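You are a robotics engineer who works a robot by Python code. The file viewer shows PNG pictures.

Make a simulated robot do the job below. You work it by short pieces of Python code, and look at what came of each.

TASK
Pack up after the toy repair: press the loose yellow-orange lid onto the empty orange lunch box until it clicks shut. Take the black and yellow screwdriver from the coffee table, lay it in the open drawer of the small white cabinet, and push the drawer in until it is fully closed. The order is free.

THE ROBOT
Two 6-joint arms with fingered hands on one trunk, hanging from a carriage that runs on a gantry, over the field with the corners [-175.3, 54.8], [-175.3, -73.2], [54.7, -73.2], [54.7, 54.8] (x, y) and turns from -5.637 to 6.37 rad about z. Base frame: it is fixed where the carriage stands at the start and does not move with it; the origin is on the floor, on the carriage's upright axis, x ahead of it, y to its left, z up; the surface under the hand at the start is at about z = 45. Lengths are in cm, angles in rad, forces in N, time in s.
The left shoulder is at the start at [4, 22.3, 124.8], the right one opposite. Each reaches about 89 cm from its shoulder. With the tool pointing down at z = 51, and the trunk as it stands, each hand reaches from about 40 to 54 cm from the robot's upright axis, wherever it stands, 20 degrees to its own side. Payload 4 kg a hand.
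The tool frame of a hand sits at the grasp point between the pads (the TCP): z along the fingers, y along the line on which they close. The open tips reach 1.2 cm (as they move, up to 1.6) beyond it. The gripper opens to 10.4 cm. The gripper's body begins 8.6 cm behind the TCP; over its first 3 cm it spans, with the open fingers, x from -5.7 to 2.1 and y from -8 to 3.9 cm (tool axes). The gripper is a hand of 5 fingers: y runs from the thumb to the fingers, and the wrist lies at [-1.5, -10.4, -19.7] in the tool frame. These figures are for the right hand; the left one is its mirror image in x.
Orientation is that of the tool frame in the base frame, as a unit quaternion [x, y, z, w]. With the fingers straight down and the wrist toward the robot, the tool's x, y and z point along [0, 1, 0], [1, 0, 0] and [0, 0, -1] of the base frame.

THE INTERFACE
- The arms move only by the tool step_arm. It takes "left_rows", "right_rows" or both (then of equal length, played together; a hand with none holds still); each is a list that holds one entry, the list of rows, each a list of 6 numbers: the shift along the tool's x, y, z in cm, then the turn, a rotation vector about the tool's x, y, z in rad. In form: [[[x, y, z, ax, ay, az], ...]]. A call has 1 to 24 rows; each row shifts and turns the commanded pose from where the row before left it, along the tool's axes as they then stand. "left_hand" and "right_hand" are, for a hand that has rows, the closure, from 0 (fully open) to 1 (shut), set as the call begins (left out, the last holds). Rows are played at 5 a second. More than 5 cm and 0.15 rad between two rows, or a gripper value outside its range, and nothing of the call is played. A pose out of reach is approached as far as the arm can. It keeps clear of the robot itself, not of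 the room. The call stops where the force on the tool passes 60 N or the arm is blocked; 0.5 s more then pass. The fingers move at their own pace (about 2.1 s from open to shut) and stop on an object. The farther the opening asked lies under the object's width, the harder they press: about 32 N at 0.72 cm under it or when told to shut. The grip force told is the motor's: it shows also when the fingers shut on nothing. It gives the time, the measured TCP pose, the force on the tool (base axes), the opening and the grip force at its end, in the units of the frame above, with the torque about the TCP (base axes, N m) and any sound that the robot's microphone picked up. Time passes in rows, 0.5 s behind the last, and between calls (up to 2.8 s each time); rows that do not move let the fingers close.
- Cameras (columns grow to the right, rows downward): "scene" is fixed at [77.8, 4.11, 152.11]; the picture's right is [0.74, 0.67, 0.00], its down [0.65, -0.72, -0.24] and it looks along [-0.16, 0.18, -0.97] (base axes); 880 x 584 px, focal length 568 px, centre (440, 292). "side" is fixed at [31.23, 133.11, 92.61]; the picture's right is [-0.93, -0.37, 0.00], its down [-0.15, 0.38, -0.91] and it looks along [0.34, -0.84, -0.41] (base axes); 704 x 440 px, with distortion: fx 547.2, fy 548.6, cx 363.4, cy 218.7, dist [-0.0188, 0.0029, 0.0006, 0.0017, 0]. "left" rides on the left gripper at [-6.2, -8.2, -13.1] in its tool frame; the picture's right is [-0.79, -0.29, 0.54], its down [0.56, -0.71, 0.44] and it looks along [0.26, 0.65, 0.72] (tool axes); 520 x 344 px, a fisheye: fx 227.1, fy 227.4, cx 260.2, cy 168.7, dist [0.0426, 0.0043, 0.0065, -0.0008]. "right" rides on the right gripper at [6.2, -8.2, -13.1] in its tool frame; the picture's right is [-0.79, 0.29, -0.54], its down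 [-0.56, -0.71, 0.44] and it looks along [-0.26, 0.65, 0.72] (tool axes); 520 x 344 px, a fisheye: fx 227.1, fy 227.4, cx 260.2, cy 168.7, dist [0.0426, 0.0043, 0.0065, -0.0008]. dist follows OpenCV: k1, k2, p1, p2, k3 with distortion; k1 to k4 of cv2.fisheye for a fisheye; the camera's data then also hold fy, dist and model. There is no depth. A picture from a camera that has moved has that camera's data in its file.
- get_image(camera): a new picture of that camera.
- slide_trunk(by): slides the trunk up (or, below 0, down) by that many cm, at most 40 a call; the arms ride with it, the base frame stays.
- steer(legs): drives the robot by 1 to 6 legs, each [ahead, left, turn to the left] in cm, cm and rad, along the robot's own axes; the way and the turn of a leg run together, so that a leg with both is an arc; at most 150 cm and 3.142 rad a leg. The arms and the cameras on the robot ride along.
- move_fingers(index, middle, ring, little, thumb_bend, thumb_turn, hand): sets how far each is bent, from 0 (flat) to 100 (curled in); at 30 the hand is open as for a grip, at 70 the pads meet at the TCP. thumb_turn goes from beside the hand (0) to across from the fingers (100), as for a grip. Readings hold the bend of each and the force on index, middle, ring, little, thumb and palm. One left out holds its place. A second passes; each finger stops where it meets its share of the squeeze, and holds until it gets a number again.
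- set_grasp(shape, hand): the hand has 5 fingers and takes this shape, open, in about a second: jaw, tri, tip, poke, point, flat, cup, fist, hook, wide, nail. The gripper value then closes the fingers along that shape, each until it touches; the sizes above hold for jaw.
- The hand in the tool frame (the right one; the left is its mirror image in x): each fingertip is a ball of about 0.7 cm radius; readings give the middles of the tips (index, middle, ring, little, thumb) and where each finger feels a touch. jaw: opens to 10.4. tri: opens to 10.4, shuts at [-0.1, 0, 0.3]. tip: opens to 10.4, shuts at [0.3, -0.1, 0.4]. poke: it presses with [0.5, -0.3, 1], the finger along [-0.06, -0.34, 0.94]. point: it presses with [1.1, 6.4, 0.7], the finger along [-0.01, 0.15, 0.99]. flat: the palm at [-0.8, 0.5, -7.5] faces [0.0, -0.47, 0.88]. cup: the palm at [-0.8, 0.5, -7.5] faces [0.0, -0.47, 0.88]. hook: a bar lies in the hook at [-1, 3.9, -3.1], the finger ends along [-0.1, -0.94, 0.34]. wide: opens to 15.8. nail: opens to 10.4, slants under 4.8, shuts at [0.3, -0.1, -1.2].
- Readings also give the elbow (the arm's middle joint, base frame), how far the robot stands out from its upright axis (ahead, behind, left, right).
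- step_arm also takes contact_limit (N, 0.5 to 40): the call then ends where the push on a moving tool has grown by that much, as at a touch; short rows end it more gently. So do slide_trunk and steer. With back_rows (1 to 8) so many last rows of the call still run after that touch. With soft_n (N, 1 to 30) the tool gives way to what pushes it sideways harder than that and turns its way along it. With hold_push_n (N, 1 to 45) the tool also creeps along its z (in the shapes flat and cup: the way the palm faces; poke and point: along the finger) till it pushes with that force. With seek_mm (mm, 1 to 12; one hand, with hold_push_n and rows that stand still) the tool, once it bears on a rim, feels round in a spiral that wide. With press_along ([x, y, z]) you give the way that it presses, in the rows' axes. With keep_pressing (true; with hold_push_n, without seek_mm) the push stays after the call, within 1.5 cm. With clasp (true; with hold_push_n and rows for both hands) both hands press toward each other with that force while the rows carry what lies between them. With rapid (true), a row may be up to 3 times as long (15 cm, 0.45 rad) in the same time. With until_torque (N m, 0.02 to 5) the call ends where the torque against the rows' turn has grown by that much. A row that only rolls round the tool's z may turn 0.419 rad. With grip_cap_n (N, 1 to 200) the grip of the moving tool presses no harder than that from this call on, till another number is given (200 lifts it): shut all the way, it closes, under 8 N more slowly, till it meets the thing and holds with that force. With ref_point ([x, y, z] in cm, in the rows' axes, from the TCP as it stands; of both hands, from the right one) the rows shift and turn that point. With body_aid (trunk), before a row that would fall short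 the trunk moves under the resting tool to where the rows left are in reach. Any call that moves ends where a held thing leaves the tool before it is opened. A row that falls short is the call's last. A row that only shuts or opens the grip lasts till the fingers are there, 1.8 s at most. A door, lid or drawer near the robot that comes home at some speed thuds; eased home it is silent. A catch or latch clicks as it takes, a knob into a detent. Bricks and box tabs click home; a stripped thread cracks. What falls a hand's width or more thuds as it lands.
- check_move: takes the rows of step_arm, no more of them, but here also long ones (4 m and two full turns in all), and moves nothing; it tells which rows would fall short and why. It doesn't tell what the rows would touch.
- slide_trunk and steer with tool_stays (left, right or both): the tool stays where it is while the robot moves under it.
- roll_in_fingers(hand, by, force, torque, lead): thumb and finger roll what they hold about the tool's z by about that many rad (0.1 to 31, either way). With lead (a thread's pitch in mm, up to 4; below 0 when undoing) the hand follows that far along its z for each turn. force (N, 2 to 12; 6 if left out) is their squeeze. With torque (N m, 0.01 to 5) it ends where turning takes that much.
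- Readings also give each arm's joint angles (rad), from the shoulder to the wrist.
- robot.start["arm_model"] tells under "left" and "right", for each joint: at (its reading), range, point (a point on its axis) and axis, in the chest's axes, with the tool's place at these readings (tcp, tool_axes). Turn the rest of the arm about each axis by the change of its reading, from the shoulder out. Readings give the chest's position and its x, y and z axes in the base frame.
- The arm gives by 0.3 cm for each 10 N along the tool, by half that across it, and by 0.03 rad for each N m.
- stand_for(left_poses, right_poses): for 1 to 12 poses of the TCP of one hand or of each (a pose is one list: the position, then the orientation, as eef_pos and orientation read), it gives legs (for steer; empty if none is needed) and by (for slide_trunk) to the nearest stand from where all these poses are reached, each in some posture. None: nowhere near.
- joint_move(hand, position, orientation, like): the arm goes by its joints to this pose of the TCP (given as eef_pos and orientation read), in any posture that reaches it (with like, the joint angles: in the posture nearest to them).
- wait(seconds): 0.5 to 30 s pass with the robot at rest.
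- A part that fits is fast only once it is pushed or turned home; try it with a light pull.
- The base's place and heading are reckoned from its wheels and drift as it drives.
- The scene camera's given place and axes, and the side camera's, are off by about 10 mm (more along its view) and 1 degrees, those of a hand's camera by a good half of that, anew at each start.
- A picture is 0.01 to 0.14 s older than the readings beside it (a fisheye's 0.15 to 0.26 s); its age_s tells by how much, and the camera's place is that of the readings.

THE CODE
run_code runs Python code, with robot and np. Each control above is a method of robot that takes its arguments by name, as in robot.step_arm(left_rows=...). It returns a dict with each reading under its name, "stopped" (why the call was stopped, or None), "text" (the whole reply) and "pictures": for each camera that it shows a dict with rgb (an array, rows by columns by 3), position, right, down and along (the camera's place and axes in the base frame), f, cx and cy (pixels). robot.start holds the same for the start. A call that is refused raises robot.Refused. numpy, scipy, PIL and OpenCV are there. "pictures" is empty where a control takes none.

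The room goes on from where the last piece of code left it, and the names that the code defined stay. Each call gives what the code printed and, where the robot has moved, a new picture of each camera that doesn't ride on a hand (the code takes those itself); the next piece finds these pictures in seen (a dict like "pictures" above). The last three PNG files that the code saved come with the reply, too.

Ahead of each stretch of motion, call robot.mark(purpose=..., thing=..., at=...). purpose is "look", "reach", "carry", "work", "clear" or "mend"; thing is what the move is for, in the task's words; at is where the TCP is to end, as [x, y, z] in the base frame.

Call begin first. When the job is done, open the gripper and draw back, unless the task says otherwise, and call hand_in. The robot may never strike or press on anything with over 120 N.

Request:
begin()

```text
The code runs in /workdir/runs/start0.
clock: 0.0
left_eef_pos: [35.7, 42.32, 74.48]
left_orientation: [0.708, 0.707, -0.001, -0.001]
left_wrist_force: [0.5, -0.6, 1.0]
left_torque: [-0.02, -0.01, -0.02]
left_grip_width: 10.36
left_grasp_force: 0.0
left_shape: jaw
left_bend: [30.0, 30.0, 30.0, 30.0, 30.0, 98.0]
left_finger forces: [0.0, 0.0, 0.1, 0.0, 0.0, 0.1]
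left_fingertips: [[-1.17, 5.83, 0.25], [1.03, 5.86, 0.37], [3.13, 5.87, 0.0], [5.44, 5.46, -1.81], [-0.02, -5.94, 0.21]]
left_joint angles: [-0.506, 0.703, 0.0, 2.0, 0.379, -0.794, 0.387]
left_elbow: [-5.9, 44.63, 100.36]
right_eef_pos: [62.11, 4.53, 66.97]
right_orientation: [0.707, 0.707, -0.001, 0.0]
right_wrist_force: [0.0, 0.8, -0.6]
right_torque: [-0.01, 0.01, 0.01]
right_grip_width: 10.37
right_grasp_force: 0.0
right_shape: jaw
right_bend: [30.0, 30.0, 30.0, 30.0, 30.0, 98.0]
right_finger forces: [0.1, 0.1, 0.0, 0.1, 0.0, 0.0]
right_fingertips: [[1.1, 5.82, 0.32], [-0.97, 5.91, 0.35], [-3.1, 5.9, -0.02], [-5.45, 5.51, -1.82], [0.02, -5.81, 0.19]]
right_joint angles: [0.716, -0.319, 0.0, 0.461, 2.567, 0.614, -2.632]
right_elbow: [27.74, -11.54, 102.13]
trunk travel left (down, up): [-42.1, 37.9]
robot x, y, heading: [-0.23, -0.2, -0.005]
stands out: [69.7, 12.8, 52.2, 29.3]
chest position: [-0.06, -0.03, 124.72]
chest axes: [[1.0, 0.0, 0.0], [0.0, 1.0, 0.0], [0.0, 0.0, 1.0]]
at 0 s; pictures: scene, side
```

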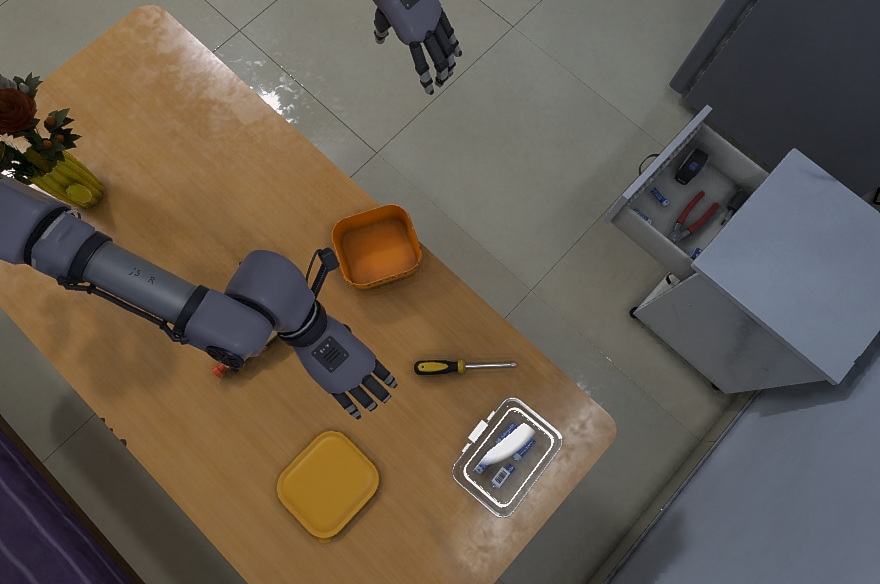

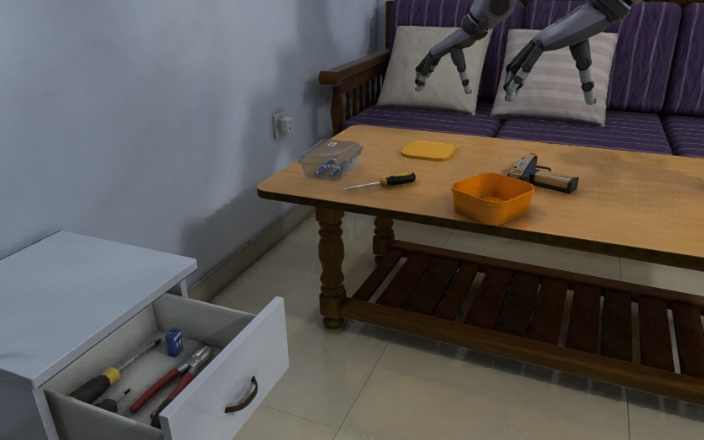

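```python
import numpy as np, cv2, json
from PIL import Image
st=robot.start
for k,v in st.items():
    if k not in('pictures','text'): print(k, v)
for k,p in st['pictures'].items():
    print(k,{a:b for a,b in p.items() if a!='rgb'})
    Image.fromarray(p['rgb']).save(f'{k}0.png')
```

```text
stopped None
clock 0.0
left_eef_pos [35.7, 42.32, 74.48]
left_orientation [0.708, 0.707, -0.001, -0.001]
left_wrist_force [0.5, -0.6, 1.0]
left_torque [-0.02, -0.01, -0.02]
left_grip_width 10.36
left_grasp_force 0.0
left_shape jaw
left_bend [30.0, 30.0, 30.0, 30.0, 30.0, 98.0]
left_finger forces [0.0, 0.0, 0.1, 0.0, 0.0, 0.1]
left_fingertips [[-1.17, 5.83, 0.25], [1.03, 5.86, 0.37], [3.13, 5.87, 0.0], [5.44, 5.46, -1.81], [-0.02, -5.94, 0.21]]
left_joint angles [-0.506, 0.703, 0.0, 2.0, 0.379, -0.794, 0.387]
left_elbow [-5.9, 44.63, 100.36]
right_eef_pos [62.11, 4.53, 66.97]
right_orientation [0.707, 0.707, -0.001, 0.0]
right_wrist_force [0.0, 0.8, -0.6]
right_torque [-0.01, 0.01, 0.01]
right_grip_width 10.37
right_grasp_force 0.0
right_shape jaw
right_bend [30.0, 30.0, 30.0, 30.0, 30.0, 98.0]
right_finger forces [0.1, 0.1, 0.0, 0.1, 0.0, 0.0]
right_fingertips [[1.1, 5.82, 0.32], [-0.97, 5.91, 0.35], [-3.1, 5.9, -0.02], [-5.45, 5.51, -1.82], [0.02, -5.81, 0.19]]
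right_joint angles [0.716, -0.319, 0.0, 0.461, 2.567, 0.614, -2.632]
right_elbow [27.74, -11.54, 102.13]
trunk travel left (down, up) [-42.1, 37.9]
robot x, y, heading [-0.23, -0.2, -0.005]
stands out [69.7, 12.8, 52.2, 29.3]
chest position [-0.06, -0.03, 124.72]
chest axes [[1.0, 0.0, 0.0], [0.0, 1.0, 0.0], [0.0, 0.0, 1.0]]
arm_model {'left': {'at': [-0.50545, 0.70319, 0.0, 1.99997, 0.37839, -0.79378, 0.38694], 'range': [[-1.15192, 2.96706], [-0.40143, 2.56563], [0.0, 0.0], [0.03491, 2.51327], [-2.86234, 2.86234], [-2.00713, 2.00713], [-3.00197, 3.00197]], 'point': [[4.0, 15.23, 0.0], [4.0, 22.3, 0.0], [0.18, 28.97, -6.89], [-6.07, 44.55, -24.43], [3.4, 43.67, -28.49], [25.23, 43.81, -30.48], [28.54, 43.81, -34.87]], 'axis': [[0.0, -1.0, 0.0], [0.8749, 0.0, -0.4843], [0.0, 0.0, 0.0], [-0.3131, -0.7628, -0.5657], [-0.9493, 0.2691, 0.1626], [-0.3014, -0.926, -0.2271], [-0.6018, 0.0, 0.7986]], 'slides': [False, False, False, False, False, False, False], 'tcp': [35.67, 42.31, -50.2], 'tool_axes': [[0.0, 1.0, 0.0], [1.0, 0.0, 0.0], [0.0, 0.0, -1.0]]}, 'right': {'at': [0.71524, -0.31887, 0.0, 0.46094, 2.5672, 0.61366, -2.63196], 'range': [[-1.15192, 2.96706], [-0.40143, 2.56563], [0.0, 0.0], [0.03491, 2.51327], [-2.86234, 2.86234], [-2.00713, 2.00713], [-3.00197, 3.00197]], 'point': [[4.0, -15.24, 0.0], [4.0, -22.3, 0.0], [10.43, -19.06, -7.4], [27.71, -11.51, -22.68], [35.34, -8.31, -28.89], [51.67, 3.05, -38.08], [54.98, 3.05, -42.48]], 'axis': [[0.0, -1.0, 0.0], [-0.755, 0.0, -0.6558], [0.0, 0.0, 0.0], [0.2056, -0.9496, -0.2367], [0.8935, 0.2808, -0.3503], [-0.3895, 0.873, -0.2936], [0.6019, 0.0, -0.7986]], 'slides': [False, False, False, False, False, False, False], 'tcp': [62.11, 4.55, -57.81], 'tool_axes': [[0.0001, 1.0, 0.0], [1.0, -0.0001, 0.0001], [0.0001, 0.0, -1.0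]]}}
scene {'position': array([ 77.8 ,   4.11, 152.11]), 'right': array([0.7418, 0.6706, 0.    ]), 'down': array([ 0.6504, -0.7194, -0.2436]), 'along': array([-0.1634,  0.1807, -0.9699]), 'f': 567.9, 'cx': 440.0, 'cy': 292.0, 'age_s': 0.121}
right {'position': array([53.81, 10.67, 80.01]), 'right': array([ 0.288 , -0.7898,  0.5416]), 'down': array([-0.7069, -0.5568, -0.4362]), 'along': array([ 0.6461, -0.2572, -0.7187]), 'f': 227.1, 'cx': 260.2, 'cy': 168.7, 'fy': 227.4, 'dist': array([ 0.0426,  0.0043,  0.0065, -0.0008]), 'model': 'fisheye', 'age_s': 0.224}
left {'position': array([27.49, 36.2 , 87.71]), 'right': array([-0.2873, -0.789 , -0.5432]), 'down': array([-0.7063,  0.5574, -0.4362]), 'along': array([ 0.647 ,  0.2584, -0.7174]), 'f': 227.1, 'cx': 260.2, 'cy': 168.7, 'fy': 227.4, 'dist': array([ 0.0426,  0.0043,  0.0065, -0.0008]), 'model': 'fisheye', 'age_s': 0.24}
side {'position': array([ 31.23, 133.11,  92.61]), 'right': array([-0.9272, -0.3744,  0.    ]), 'down': array([-0.1546,  0.3829, -0.9107]), 'along': array([ 0.341 , -0.8445, -0.413 ]), 'f': 547.2, 'cx': 363.4, 'cy': 218.7, 'fy': 548.6, 'dist': array([-0.0188,  0.0029,  0.0006,  0.0017,  0.    ]), 'model': 'radial', 'age_s': 0.082}
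at 0 s; pictures: right0.png, left0.png, side0.png
```

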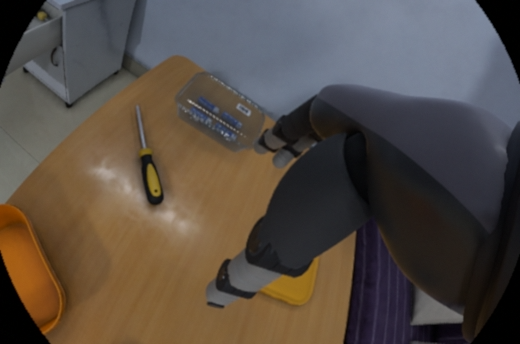

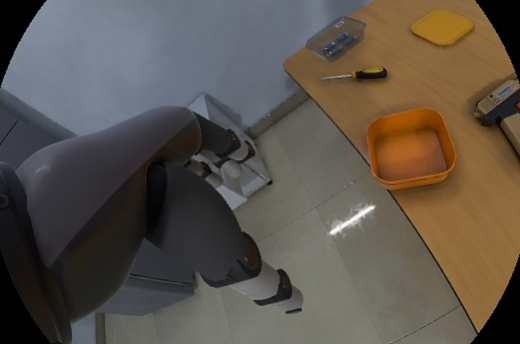

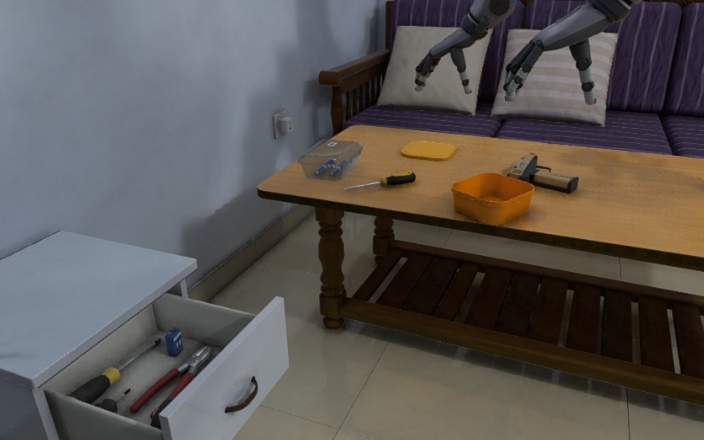

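```python
from scipy.spatial.transform import Rotation as Rot
P0=st['pictures']
def camR(c): return np.array([c['right'],c['down'],c['along']]).T
def ray(c,u,v):
    fy=c.get('fy',c['f']); K=np.array([[c['f'],0,c['cx']],[0,fy,c['cy']],[0,0,1.]])
    pt=np.array([[[u,v]]],float)
    m=c.get('model')
    if m=='fisheye': n=cv2.fisheye.undistortPoints(pt,K,np.array(c['dist'],float))[0,0]
    elif m=='radial': n=cv2.undistortPoints(pt,K,np.array(c['dist'],float))[0,0]
    else: n=np.array([(u-c['cx'])/c['f'],(v-c['cy'])/fy])
    d=camR(c)@np.array([n[0],n[1],1.]); return np.array(c['position'],float),d/np.linalg.norm(d)
def onz(c,u,v,z):
    o,d=ray(c,u,v); return o+d*(z-o[2])/d[2]
def proj(c,p):
    p=np.atleast_2d(np.array(p,float)); q=(p-c['position'])@camR(c)
    fy=c.get('fy',c['f']); K=np.array([[c['f'],0,c['cx']],[0,fy,c['cy']],[0,0,1.]])
    m=c.get('model')
    if m=='fisheye':
        r=np.hypot(q[:,0],q[:,1]); th=np.arctan2(r,q[:,2]); k=c['dist']
        td=th*(1+k[0]*th**2+k[1]*th**4+k[2]*th**6+k[3]*th**8)
        s=td/np.maximum(r,1e-9)
        return np.c_[c['f']*q[:,0]*s+c['cx'],fy*q[:,1]*s+c['cy']]
    if m=='radial': return cv2.projectPoints(q.reshape(-1,1,3),np.zeros(3),np.zeros(3),K,np.array(c['dist'],float))[0].reshape(-1,2)
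    return np.c_[c['f']*q[:,0]/q[:,2]+c['cx'],fy*q[:,1]/q[:,2]+c['cy']]
def tri(*obs):
    A=np.zeros((3,3));b=np.zeros(3);R=[]
    for c,u,v in obs:
        o,d=ray(c,u,v);M=np.eye(3)-np.outer(d,d);A+=M;b+=M@o;R.append((o,M))
    p=np.linalg.solve(A,b); return p,[round(float(np.linalg.norm(M@(p-o))),2) for o,M in R]
def crop(c,box,s,name,grid=20,gain=1.0,pts=None):
    x0,y0,x1,y1=box
    im=c['rgb'][y0:y1,x0:x1]
    im=np.clip(im.astype(float)*gain,0,255).astype(np.uint8)
    im=cv2.resize(im,None,fx=s,fy=s,interpolation=cv2.INTER_CUBIC)
    if grid:
      for x in range((x0//grid+1)*grid,x1,grid):
        X=int((x-x0+.5)*s); cv2.line(im,(X,0),(X,8),(0,255,0),1); cv2.putText(im,str(x),(X-12,20),0,0.4,(0,255,0),1)
        for y in range((y0//grid+1)*grid,y1,grid):
            Y=int((y-y0+.5)*s); cv2.drawMarker(im,(X,Y),(0,255,0),0,4,1)
      for y in range((y0//grid+1)*grid,y1,grid):
        Y=int((y-y0+.5)*s); cv2.putText(im,str(y),(0,Y+4),0,0.4,(0,255,0),1)
    if pts is not None:
        for u,v in np.atleast_2d(pts):
            if np.isfinite(u) and abs(u)<1e4 and abs(v)<1e4: cv2.circle(im,(int((u-x0+.5)*s),int((v-y0+.5)*s)),1,(255,0,255),-1)
    Image.fromarray(im).save(name)
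np.set_printoptions(precision=2,suppress=True,linewidth=150)
crop(P0['scene'],(260,190,580,560),3,'a.png')
crop(P0['side'],(280,120,600,240),4,'b.png')
crop(P0['scene'],(590,90,880,400),3,'c.png',gain=1.4)
```

```text
at 0 s; pictures: a.png, b.png, c.png
```

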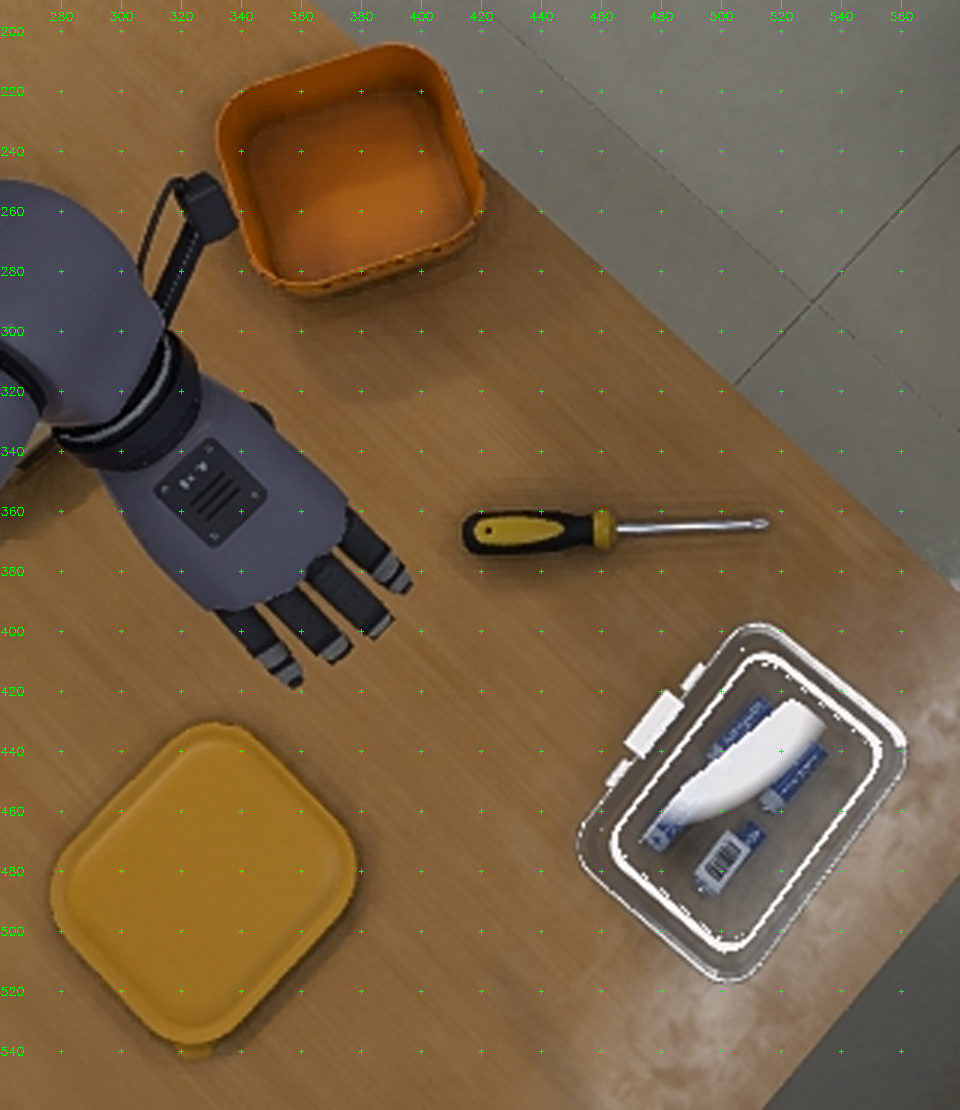

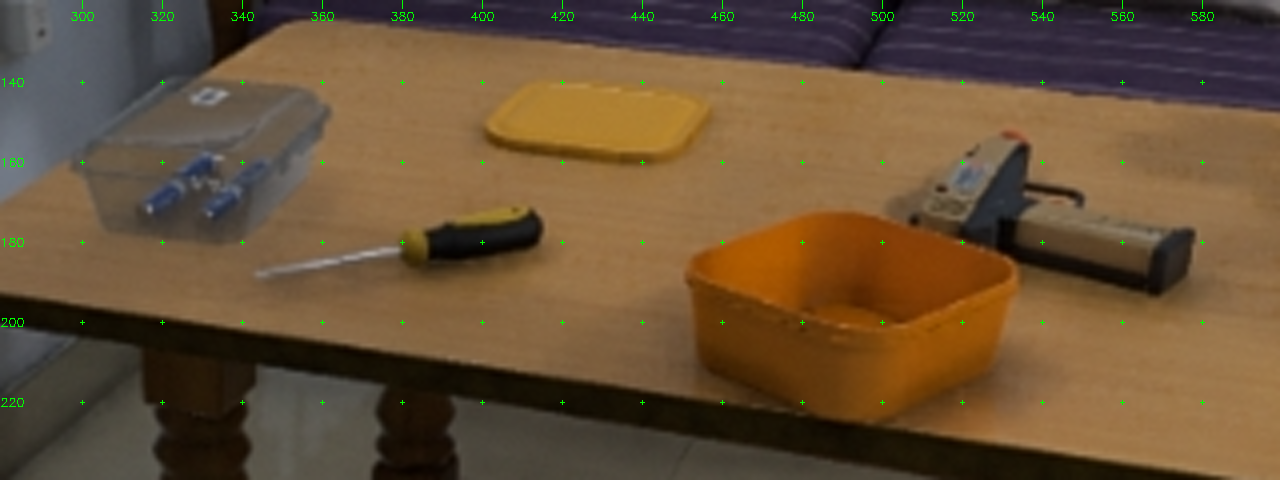

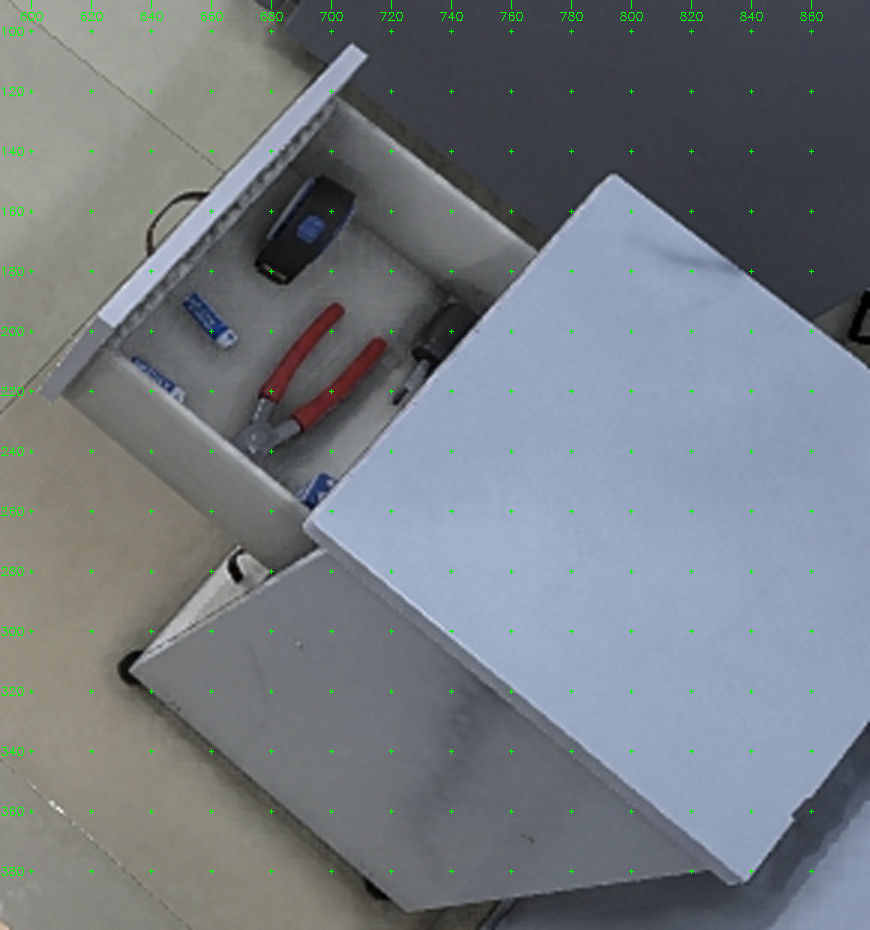

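```python
S,D,L,R=P0['scene'],P0['side'],P0['left'],P0['right']
crop(L,(280,0,520,220),4,'a.png')
crop(R,(0,0,340,344),3,'b.png')
crop(D,(0,210,320,440),3,'c.png',gain=1.4)
print('tip',tri((S,515.5,364),(D,343,188)),tri((S,515.5,364),(D,343,188),(R,138,105),(L,321,79)))
print('end',tri((S,414,367),(D,415,176)),tri((S,414,367),(D,415,176),(R,156,203),(L,387,72)))
print('lid',tri((S,327,484),(D,429,149)),tri((S,327,484),(D,429,149),(L,442,27)))
for u,v in [(333,430),(379,477),(324,538),(277,487)]: print(onz(S,u,v,45.5))
for u,v in [(337,222),(400,205),(420,260),(355,287)]: print(onz(S,u,v,51))
```

```text
tip (array([80.18, 23.27, 45.98]), [0.54, 0.54]) (array([79.74, 24.12, 46.27]), [1.1, 0.6, 1.15, 0.29])
end (array([66.58, 10.08, 46.45]), [0.56, 0.56]) (array([66.33, 10.91, 46.72]), [1.04, 0.56, 1.1, 0.25])
lid (array([ 69.62, -15.34,  45.82]), [1.07, 1.07]) (array([ 69.65, -15.12,  45.6 ]), [1.22, 0.98, 0.48])
[62.77 -8.37 45.5 ]
[74.63 -8.66 45.5 ]
[ 74.51 -22.45  45.5 ]
[ 62.32 -22.08  45.5 ]
[37.12 20.   51.  ]
[43.62 30.53 51.  ]
[53.88 25.01 51.  ]
[48.53 13.16 51.  ]
at 0 s; pictures: a.png, b.png, c.png
```

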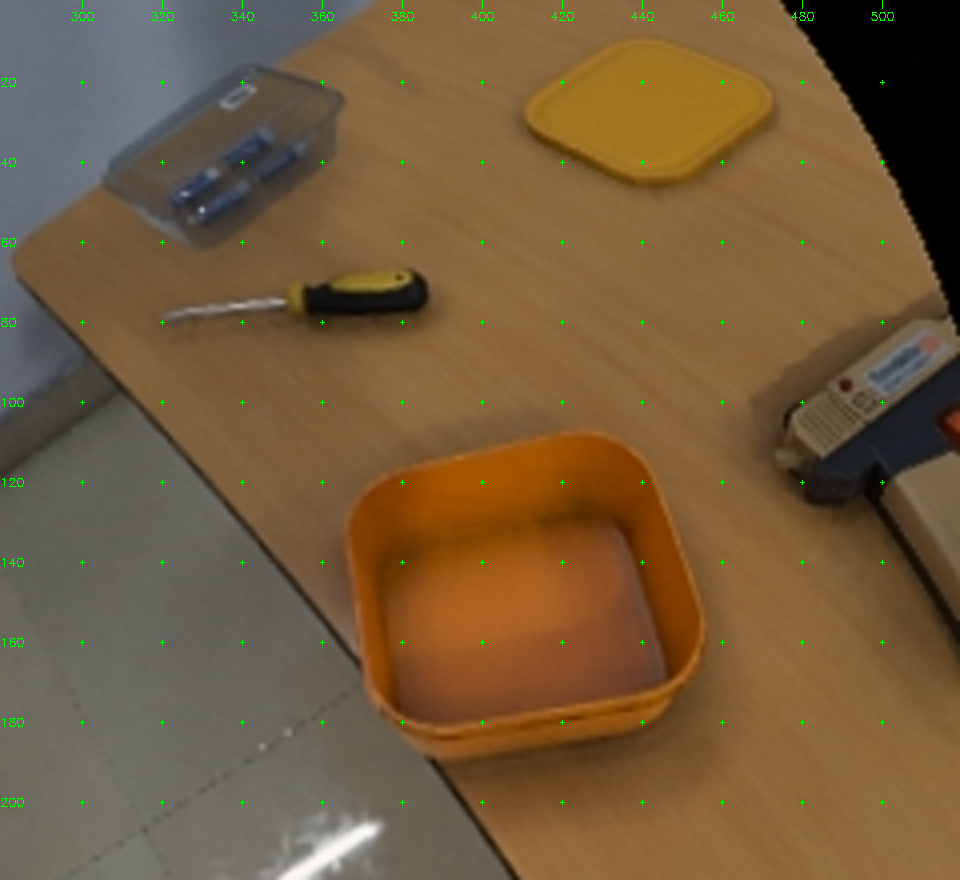

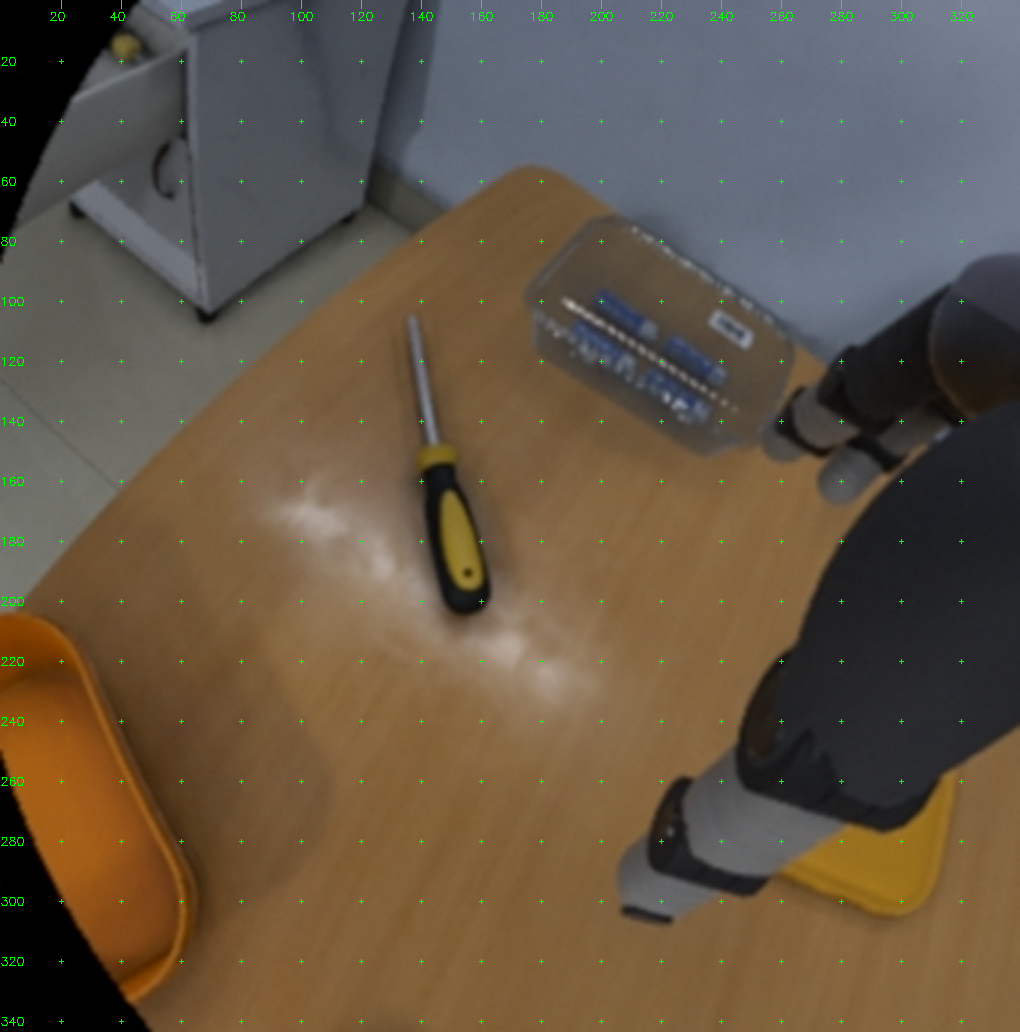

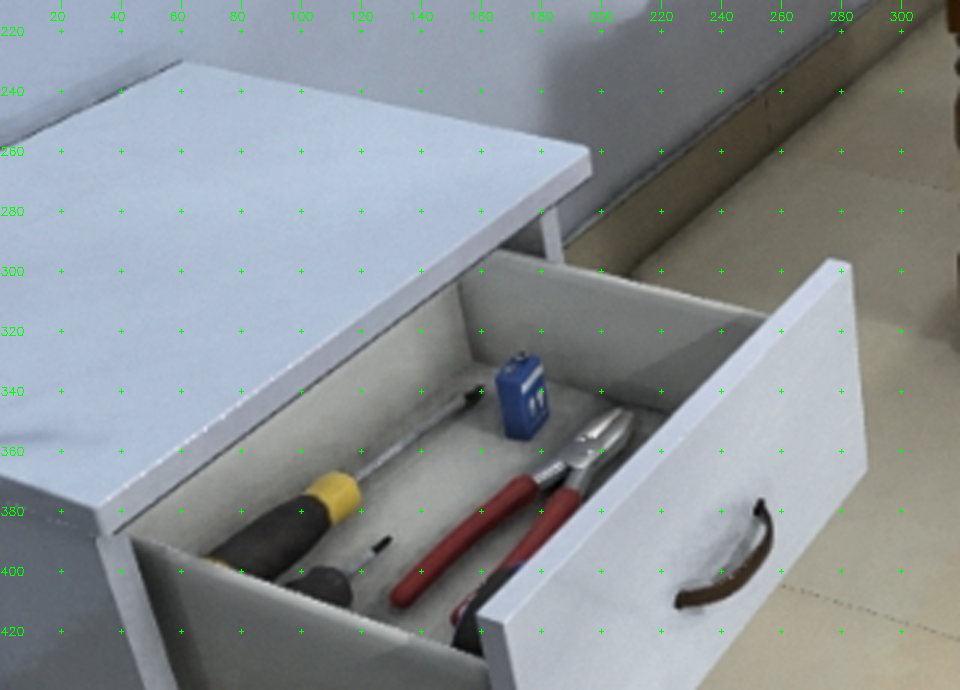

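```python
crop(S,(265,420,395,555),7,'a.png',grid=10,gain=1.3)
crop(S,(320,195,435,300),8,'b.png',grid=10,gain=1.3)
crop(D,(390,130,550,235),7,'c.png',grid=10,gain=1.3)
```

```text
at 0 s; pictures: a.png, b.png, c.png
```

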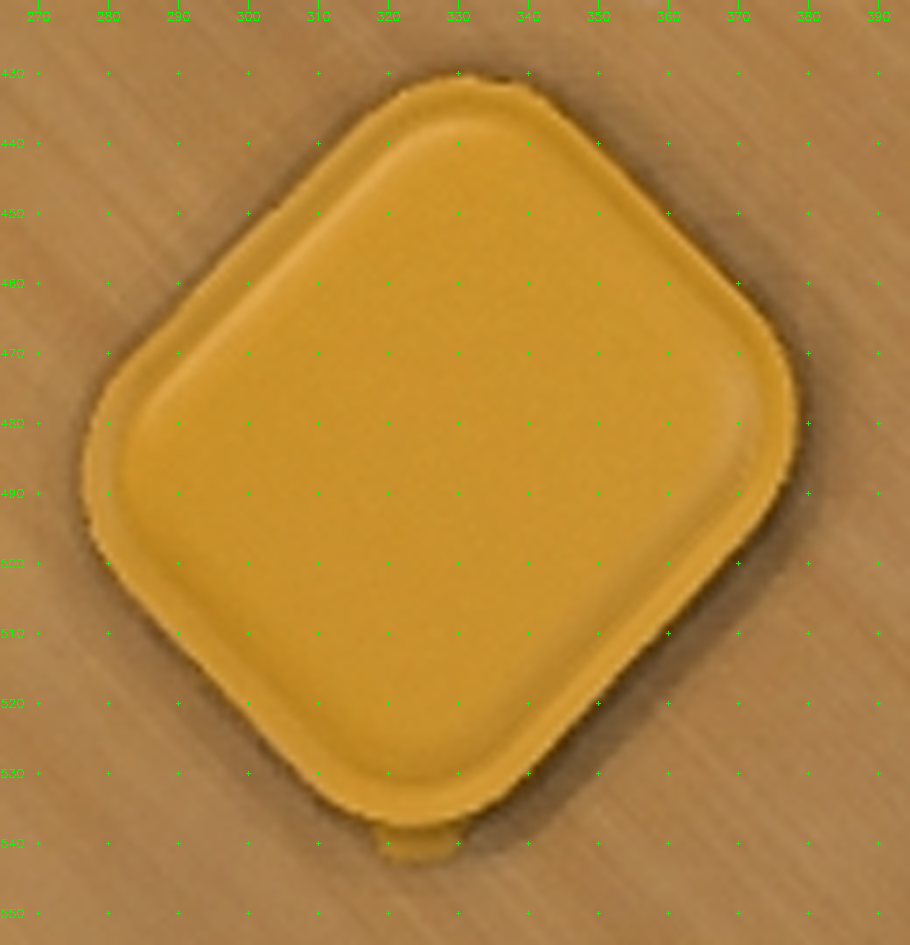

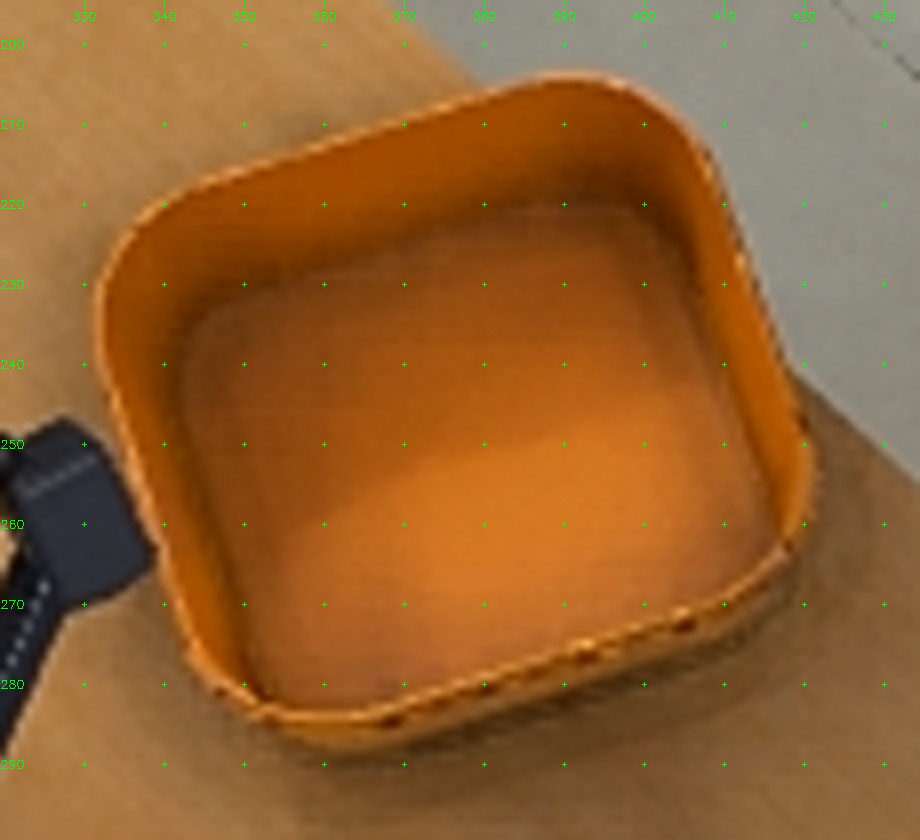

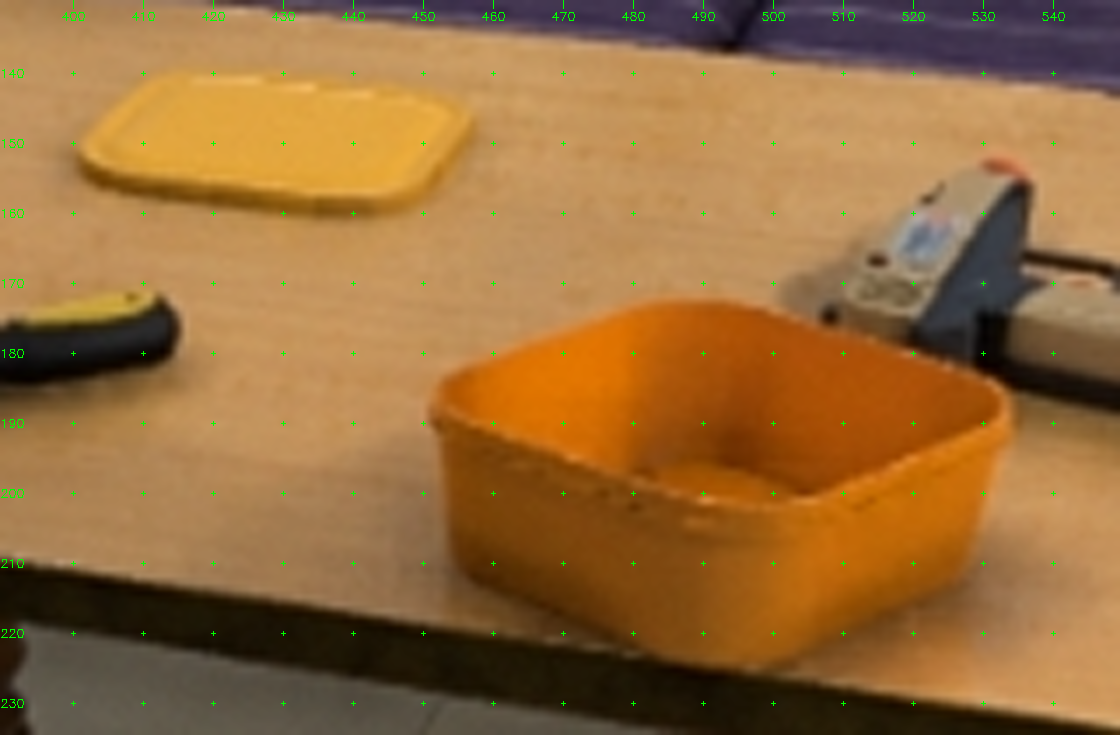

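```python
pairs={'top front -y':((691.5,263.5),(195.5,258.5)),'top front +y':((794,148),(33,379)),'top back -y':((838,383),(60,230)),
'front outer -y':((622.5,195),(283,297.5)),'front inner -y':((627.5,197.5),(276,296)),'front outer +y':((707,104.5),(166.5,417)),'front inner +y':((712,108.5),(159.5,414.5)),
'front bottom -y':((603,220),(288.5,366)),'plier tip A':((702,192),(132,410)),'plier pivot':((675,236),(193,361)),'stub tip':((722,223),(128,389)),
'side wall front -y':((629,207),(255,315))}
for k,(a,b) in pairs.items(): print(k,*tri((S,*a),(D,*b)))
crop(S,(320,340,410,430),9,'a.png',grid=10,gain=1.5,pts=proj(S,[np.array(st['right_eef_pos'])+Rot.from_quat(st['right_orientation']).apply(t) for t in st['right_fingertips']]))
crop(S,(365,10,475,105),9,'b.png',grid=10,gain=1.5,pts=proj(S,[np.array(st['left_eef_pos'])+Rot.from_quat(st['left_orientation']).apply(t) for t in st['left_fingertips']]))
crop(D,(405,40,605,115),6,'c.png',grid=10,gain=1.5,pts=proj(D,[np.array(st[h+'_eef_pos'])+Rot.from_quat(st[h+'_orientation']).apply(t) for h in('left','right') for t in st[h+'_fingertips']]))
```

```text
top front -y [93.01 62.23 44.17] [0.32, 0.32]
top front +y [93.54 97.04 43.7 ] [0.35, 0.35]
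top back -y [127.72  62.02  43.59] [0.41, 0.41]
front outer -y [73.4  65.37 42.42] [0.15, 0.15]
front inner -y [74.56 65.57 42.55] [0.1, 0.1]
front outer +y [73.83 94.51 42.11] [0.42, 0.42]
front inner +y [75.13 94.45 42.02] [0.51, 0.51]
front bottom -y [73.29 65.4  28.02] [0.17, 0.17]
plier tip A [87.43 86.1  30.47] [1.45, 1.45]
plier pivot [88.14 72.54 29.89] [0.09, 0.09]
stub tip [94.1  82.31 29.64] [0.12, 0.12]
side wall front -y [76.99 66.83 38.69] [1.01, 1.01]
at 0 s; pictures: a.png, b.png, c.png
```

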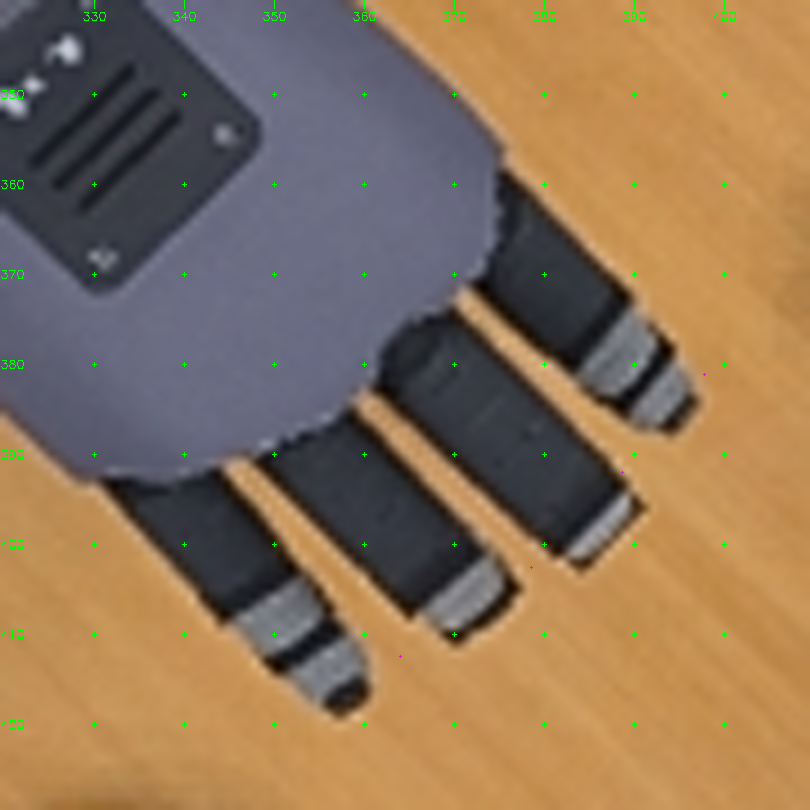

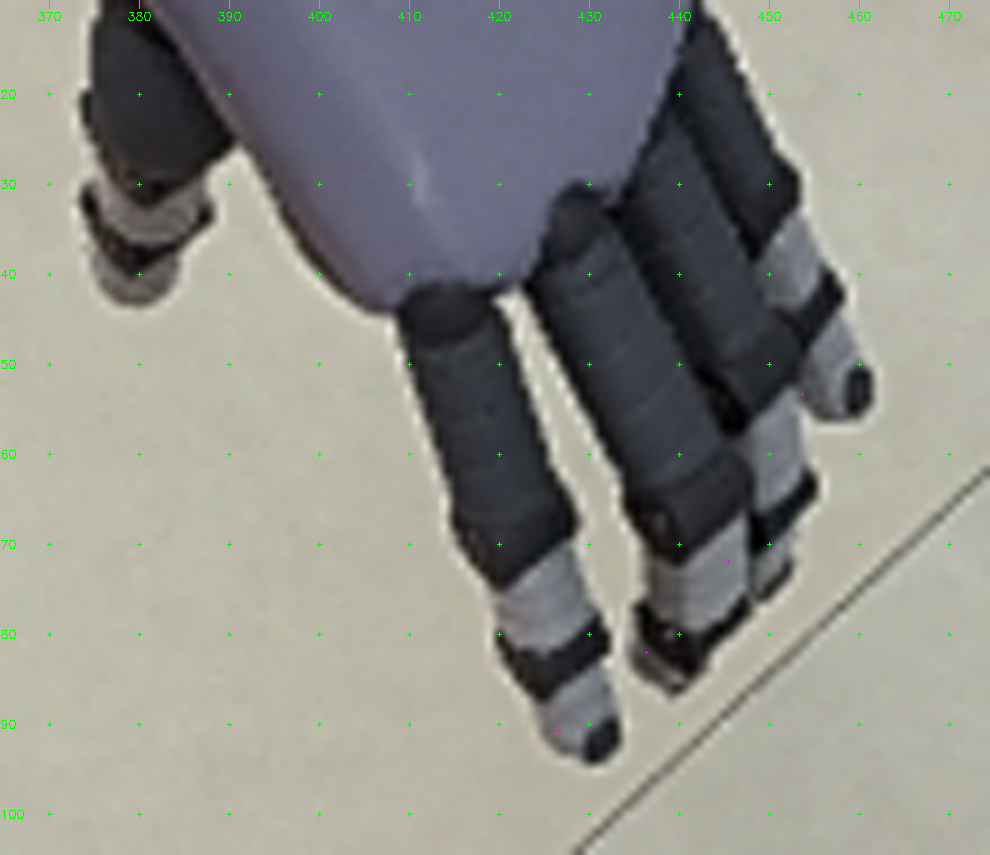

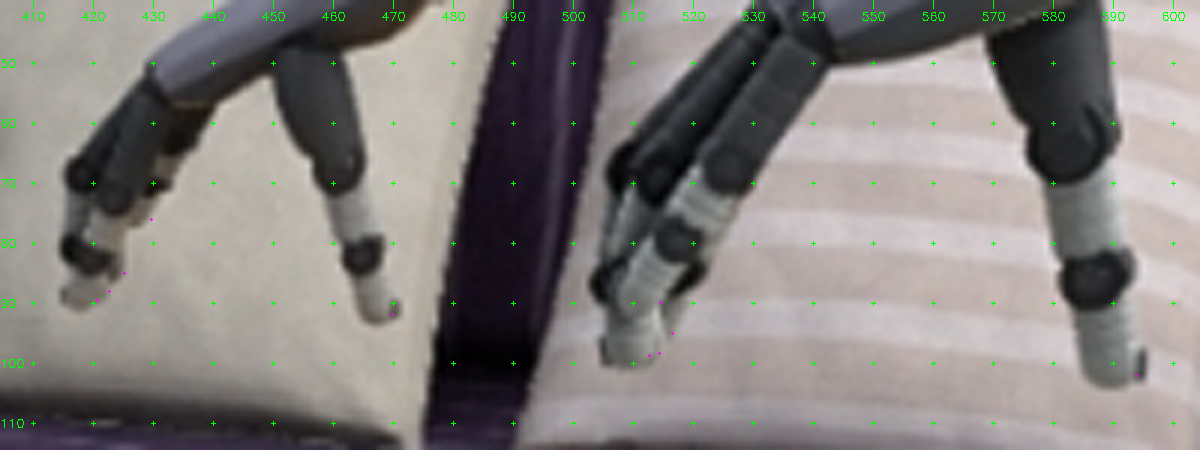

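```python
crop(L,(355,95,470,200),8,'a.png',grid=10,gain=1.3)
crop(L,(310,0,485,95),6,'b.png',grid=10,gain=1.3)
def tips(r,h): return np.array(r[h+'_eef_pos'])+Rot.from_quat(r[h+'_orientation']).apply(r[h+'_fingertips'])
crop(R,(0,90,330,344),4,'c.png',grid=10,gain=1.4,pts=proj(R,tips(st,'right')))
print(proj(R,tips(st,'right')),proj(L,tips(st,'left')))
```

```text
[[269.33 153.48]
 [287.08 166.05]
 [306.67 177.16]
 [337.56 186.08]
 [233.89 290.04]] [[253.4  154.28]
 [235.29 168.51]
 [215.93 179.2 ]
 [185.37 188.03]
 [289.78 293.31]]
at 0 s; pictures: a.png, b.png, c.png
```

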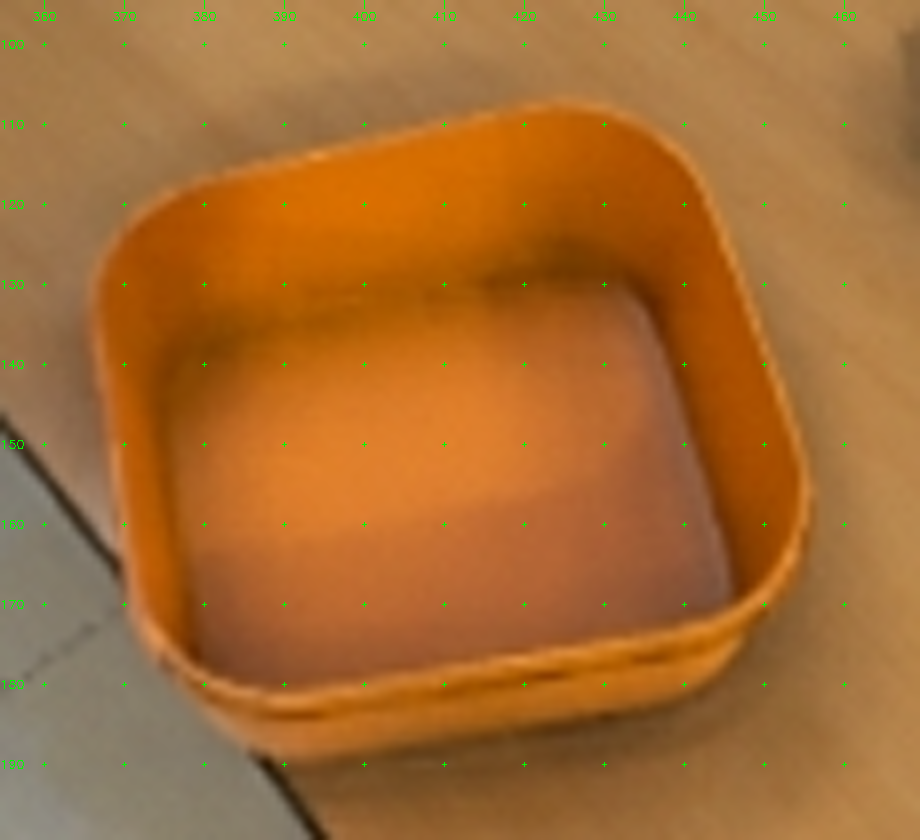

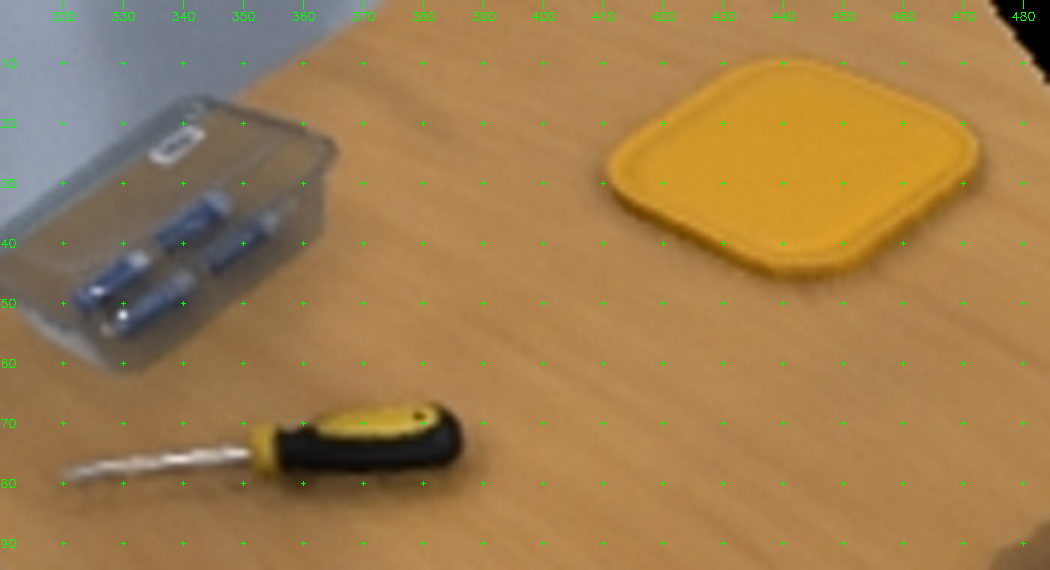

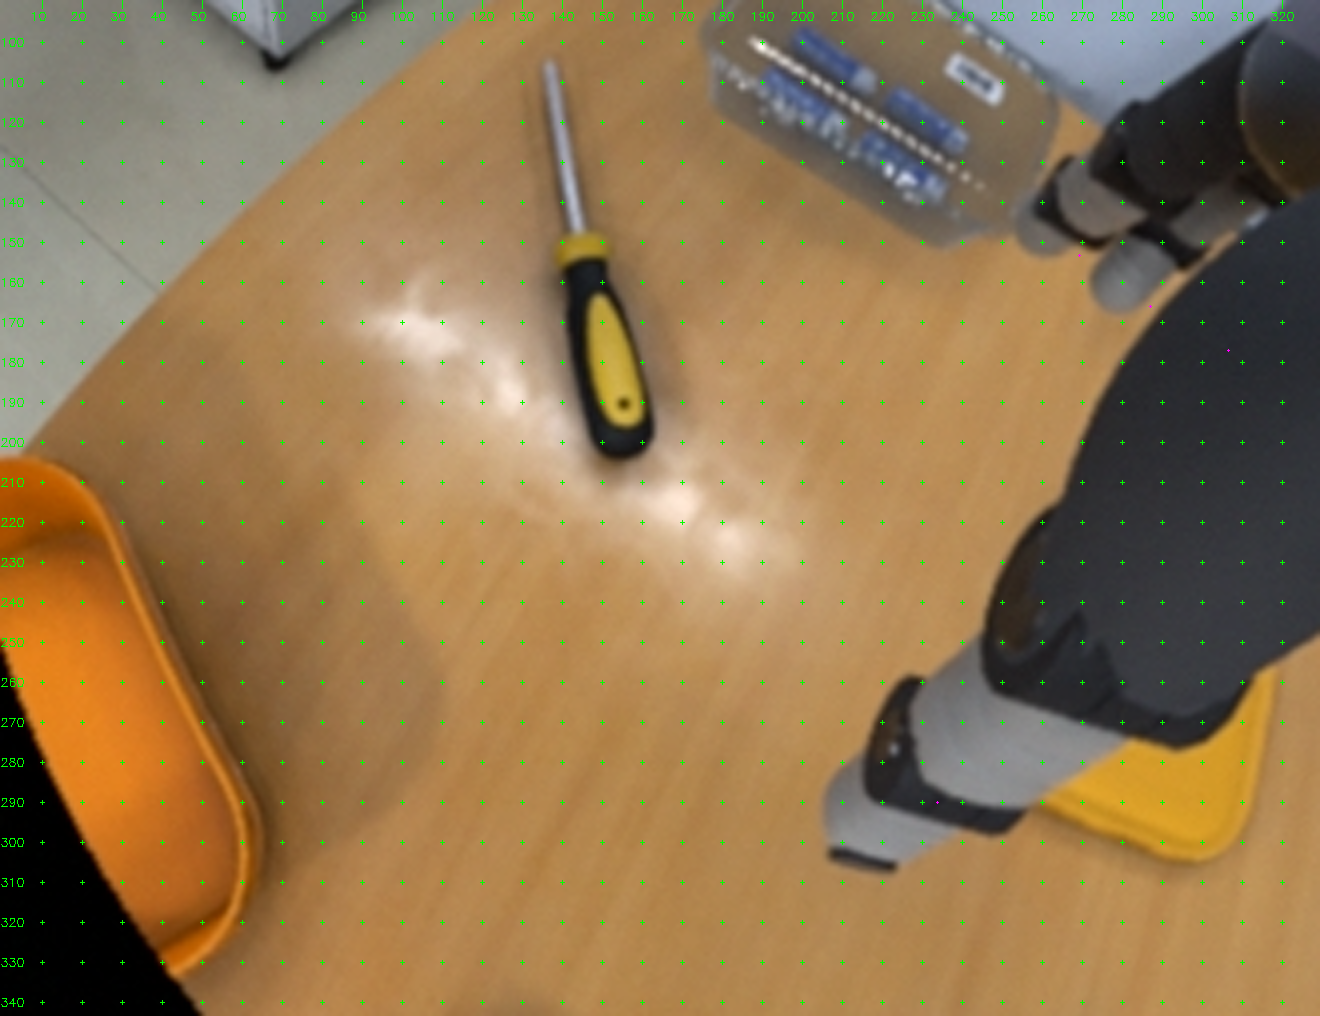

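```python
crop(L,(200,115,320,325),5,'a.png',grid=10,gain=1.6,pts=proj(L,tips(st,'left')))
crop(R,(195,115,315,325),5,'b.png',grid=10,gain=1.6,pts=proj(R,tips(st,'right')))
crop(S,(405,345,525,390),9,'c.png',grid=10,gain=1.3)
```

```text
at 0 s; pictures: a.png, b.png, c.png
```

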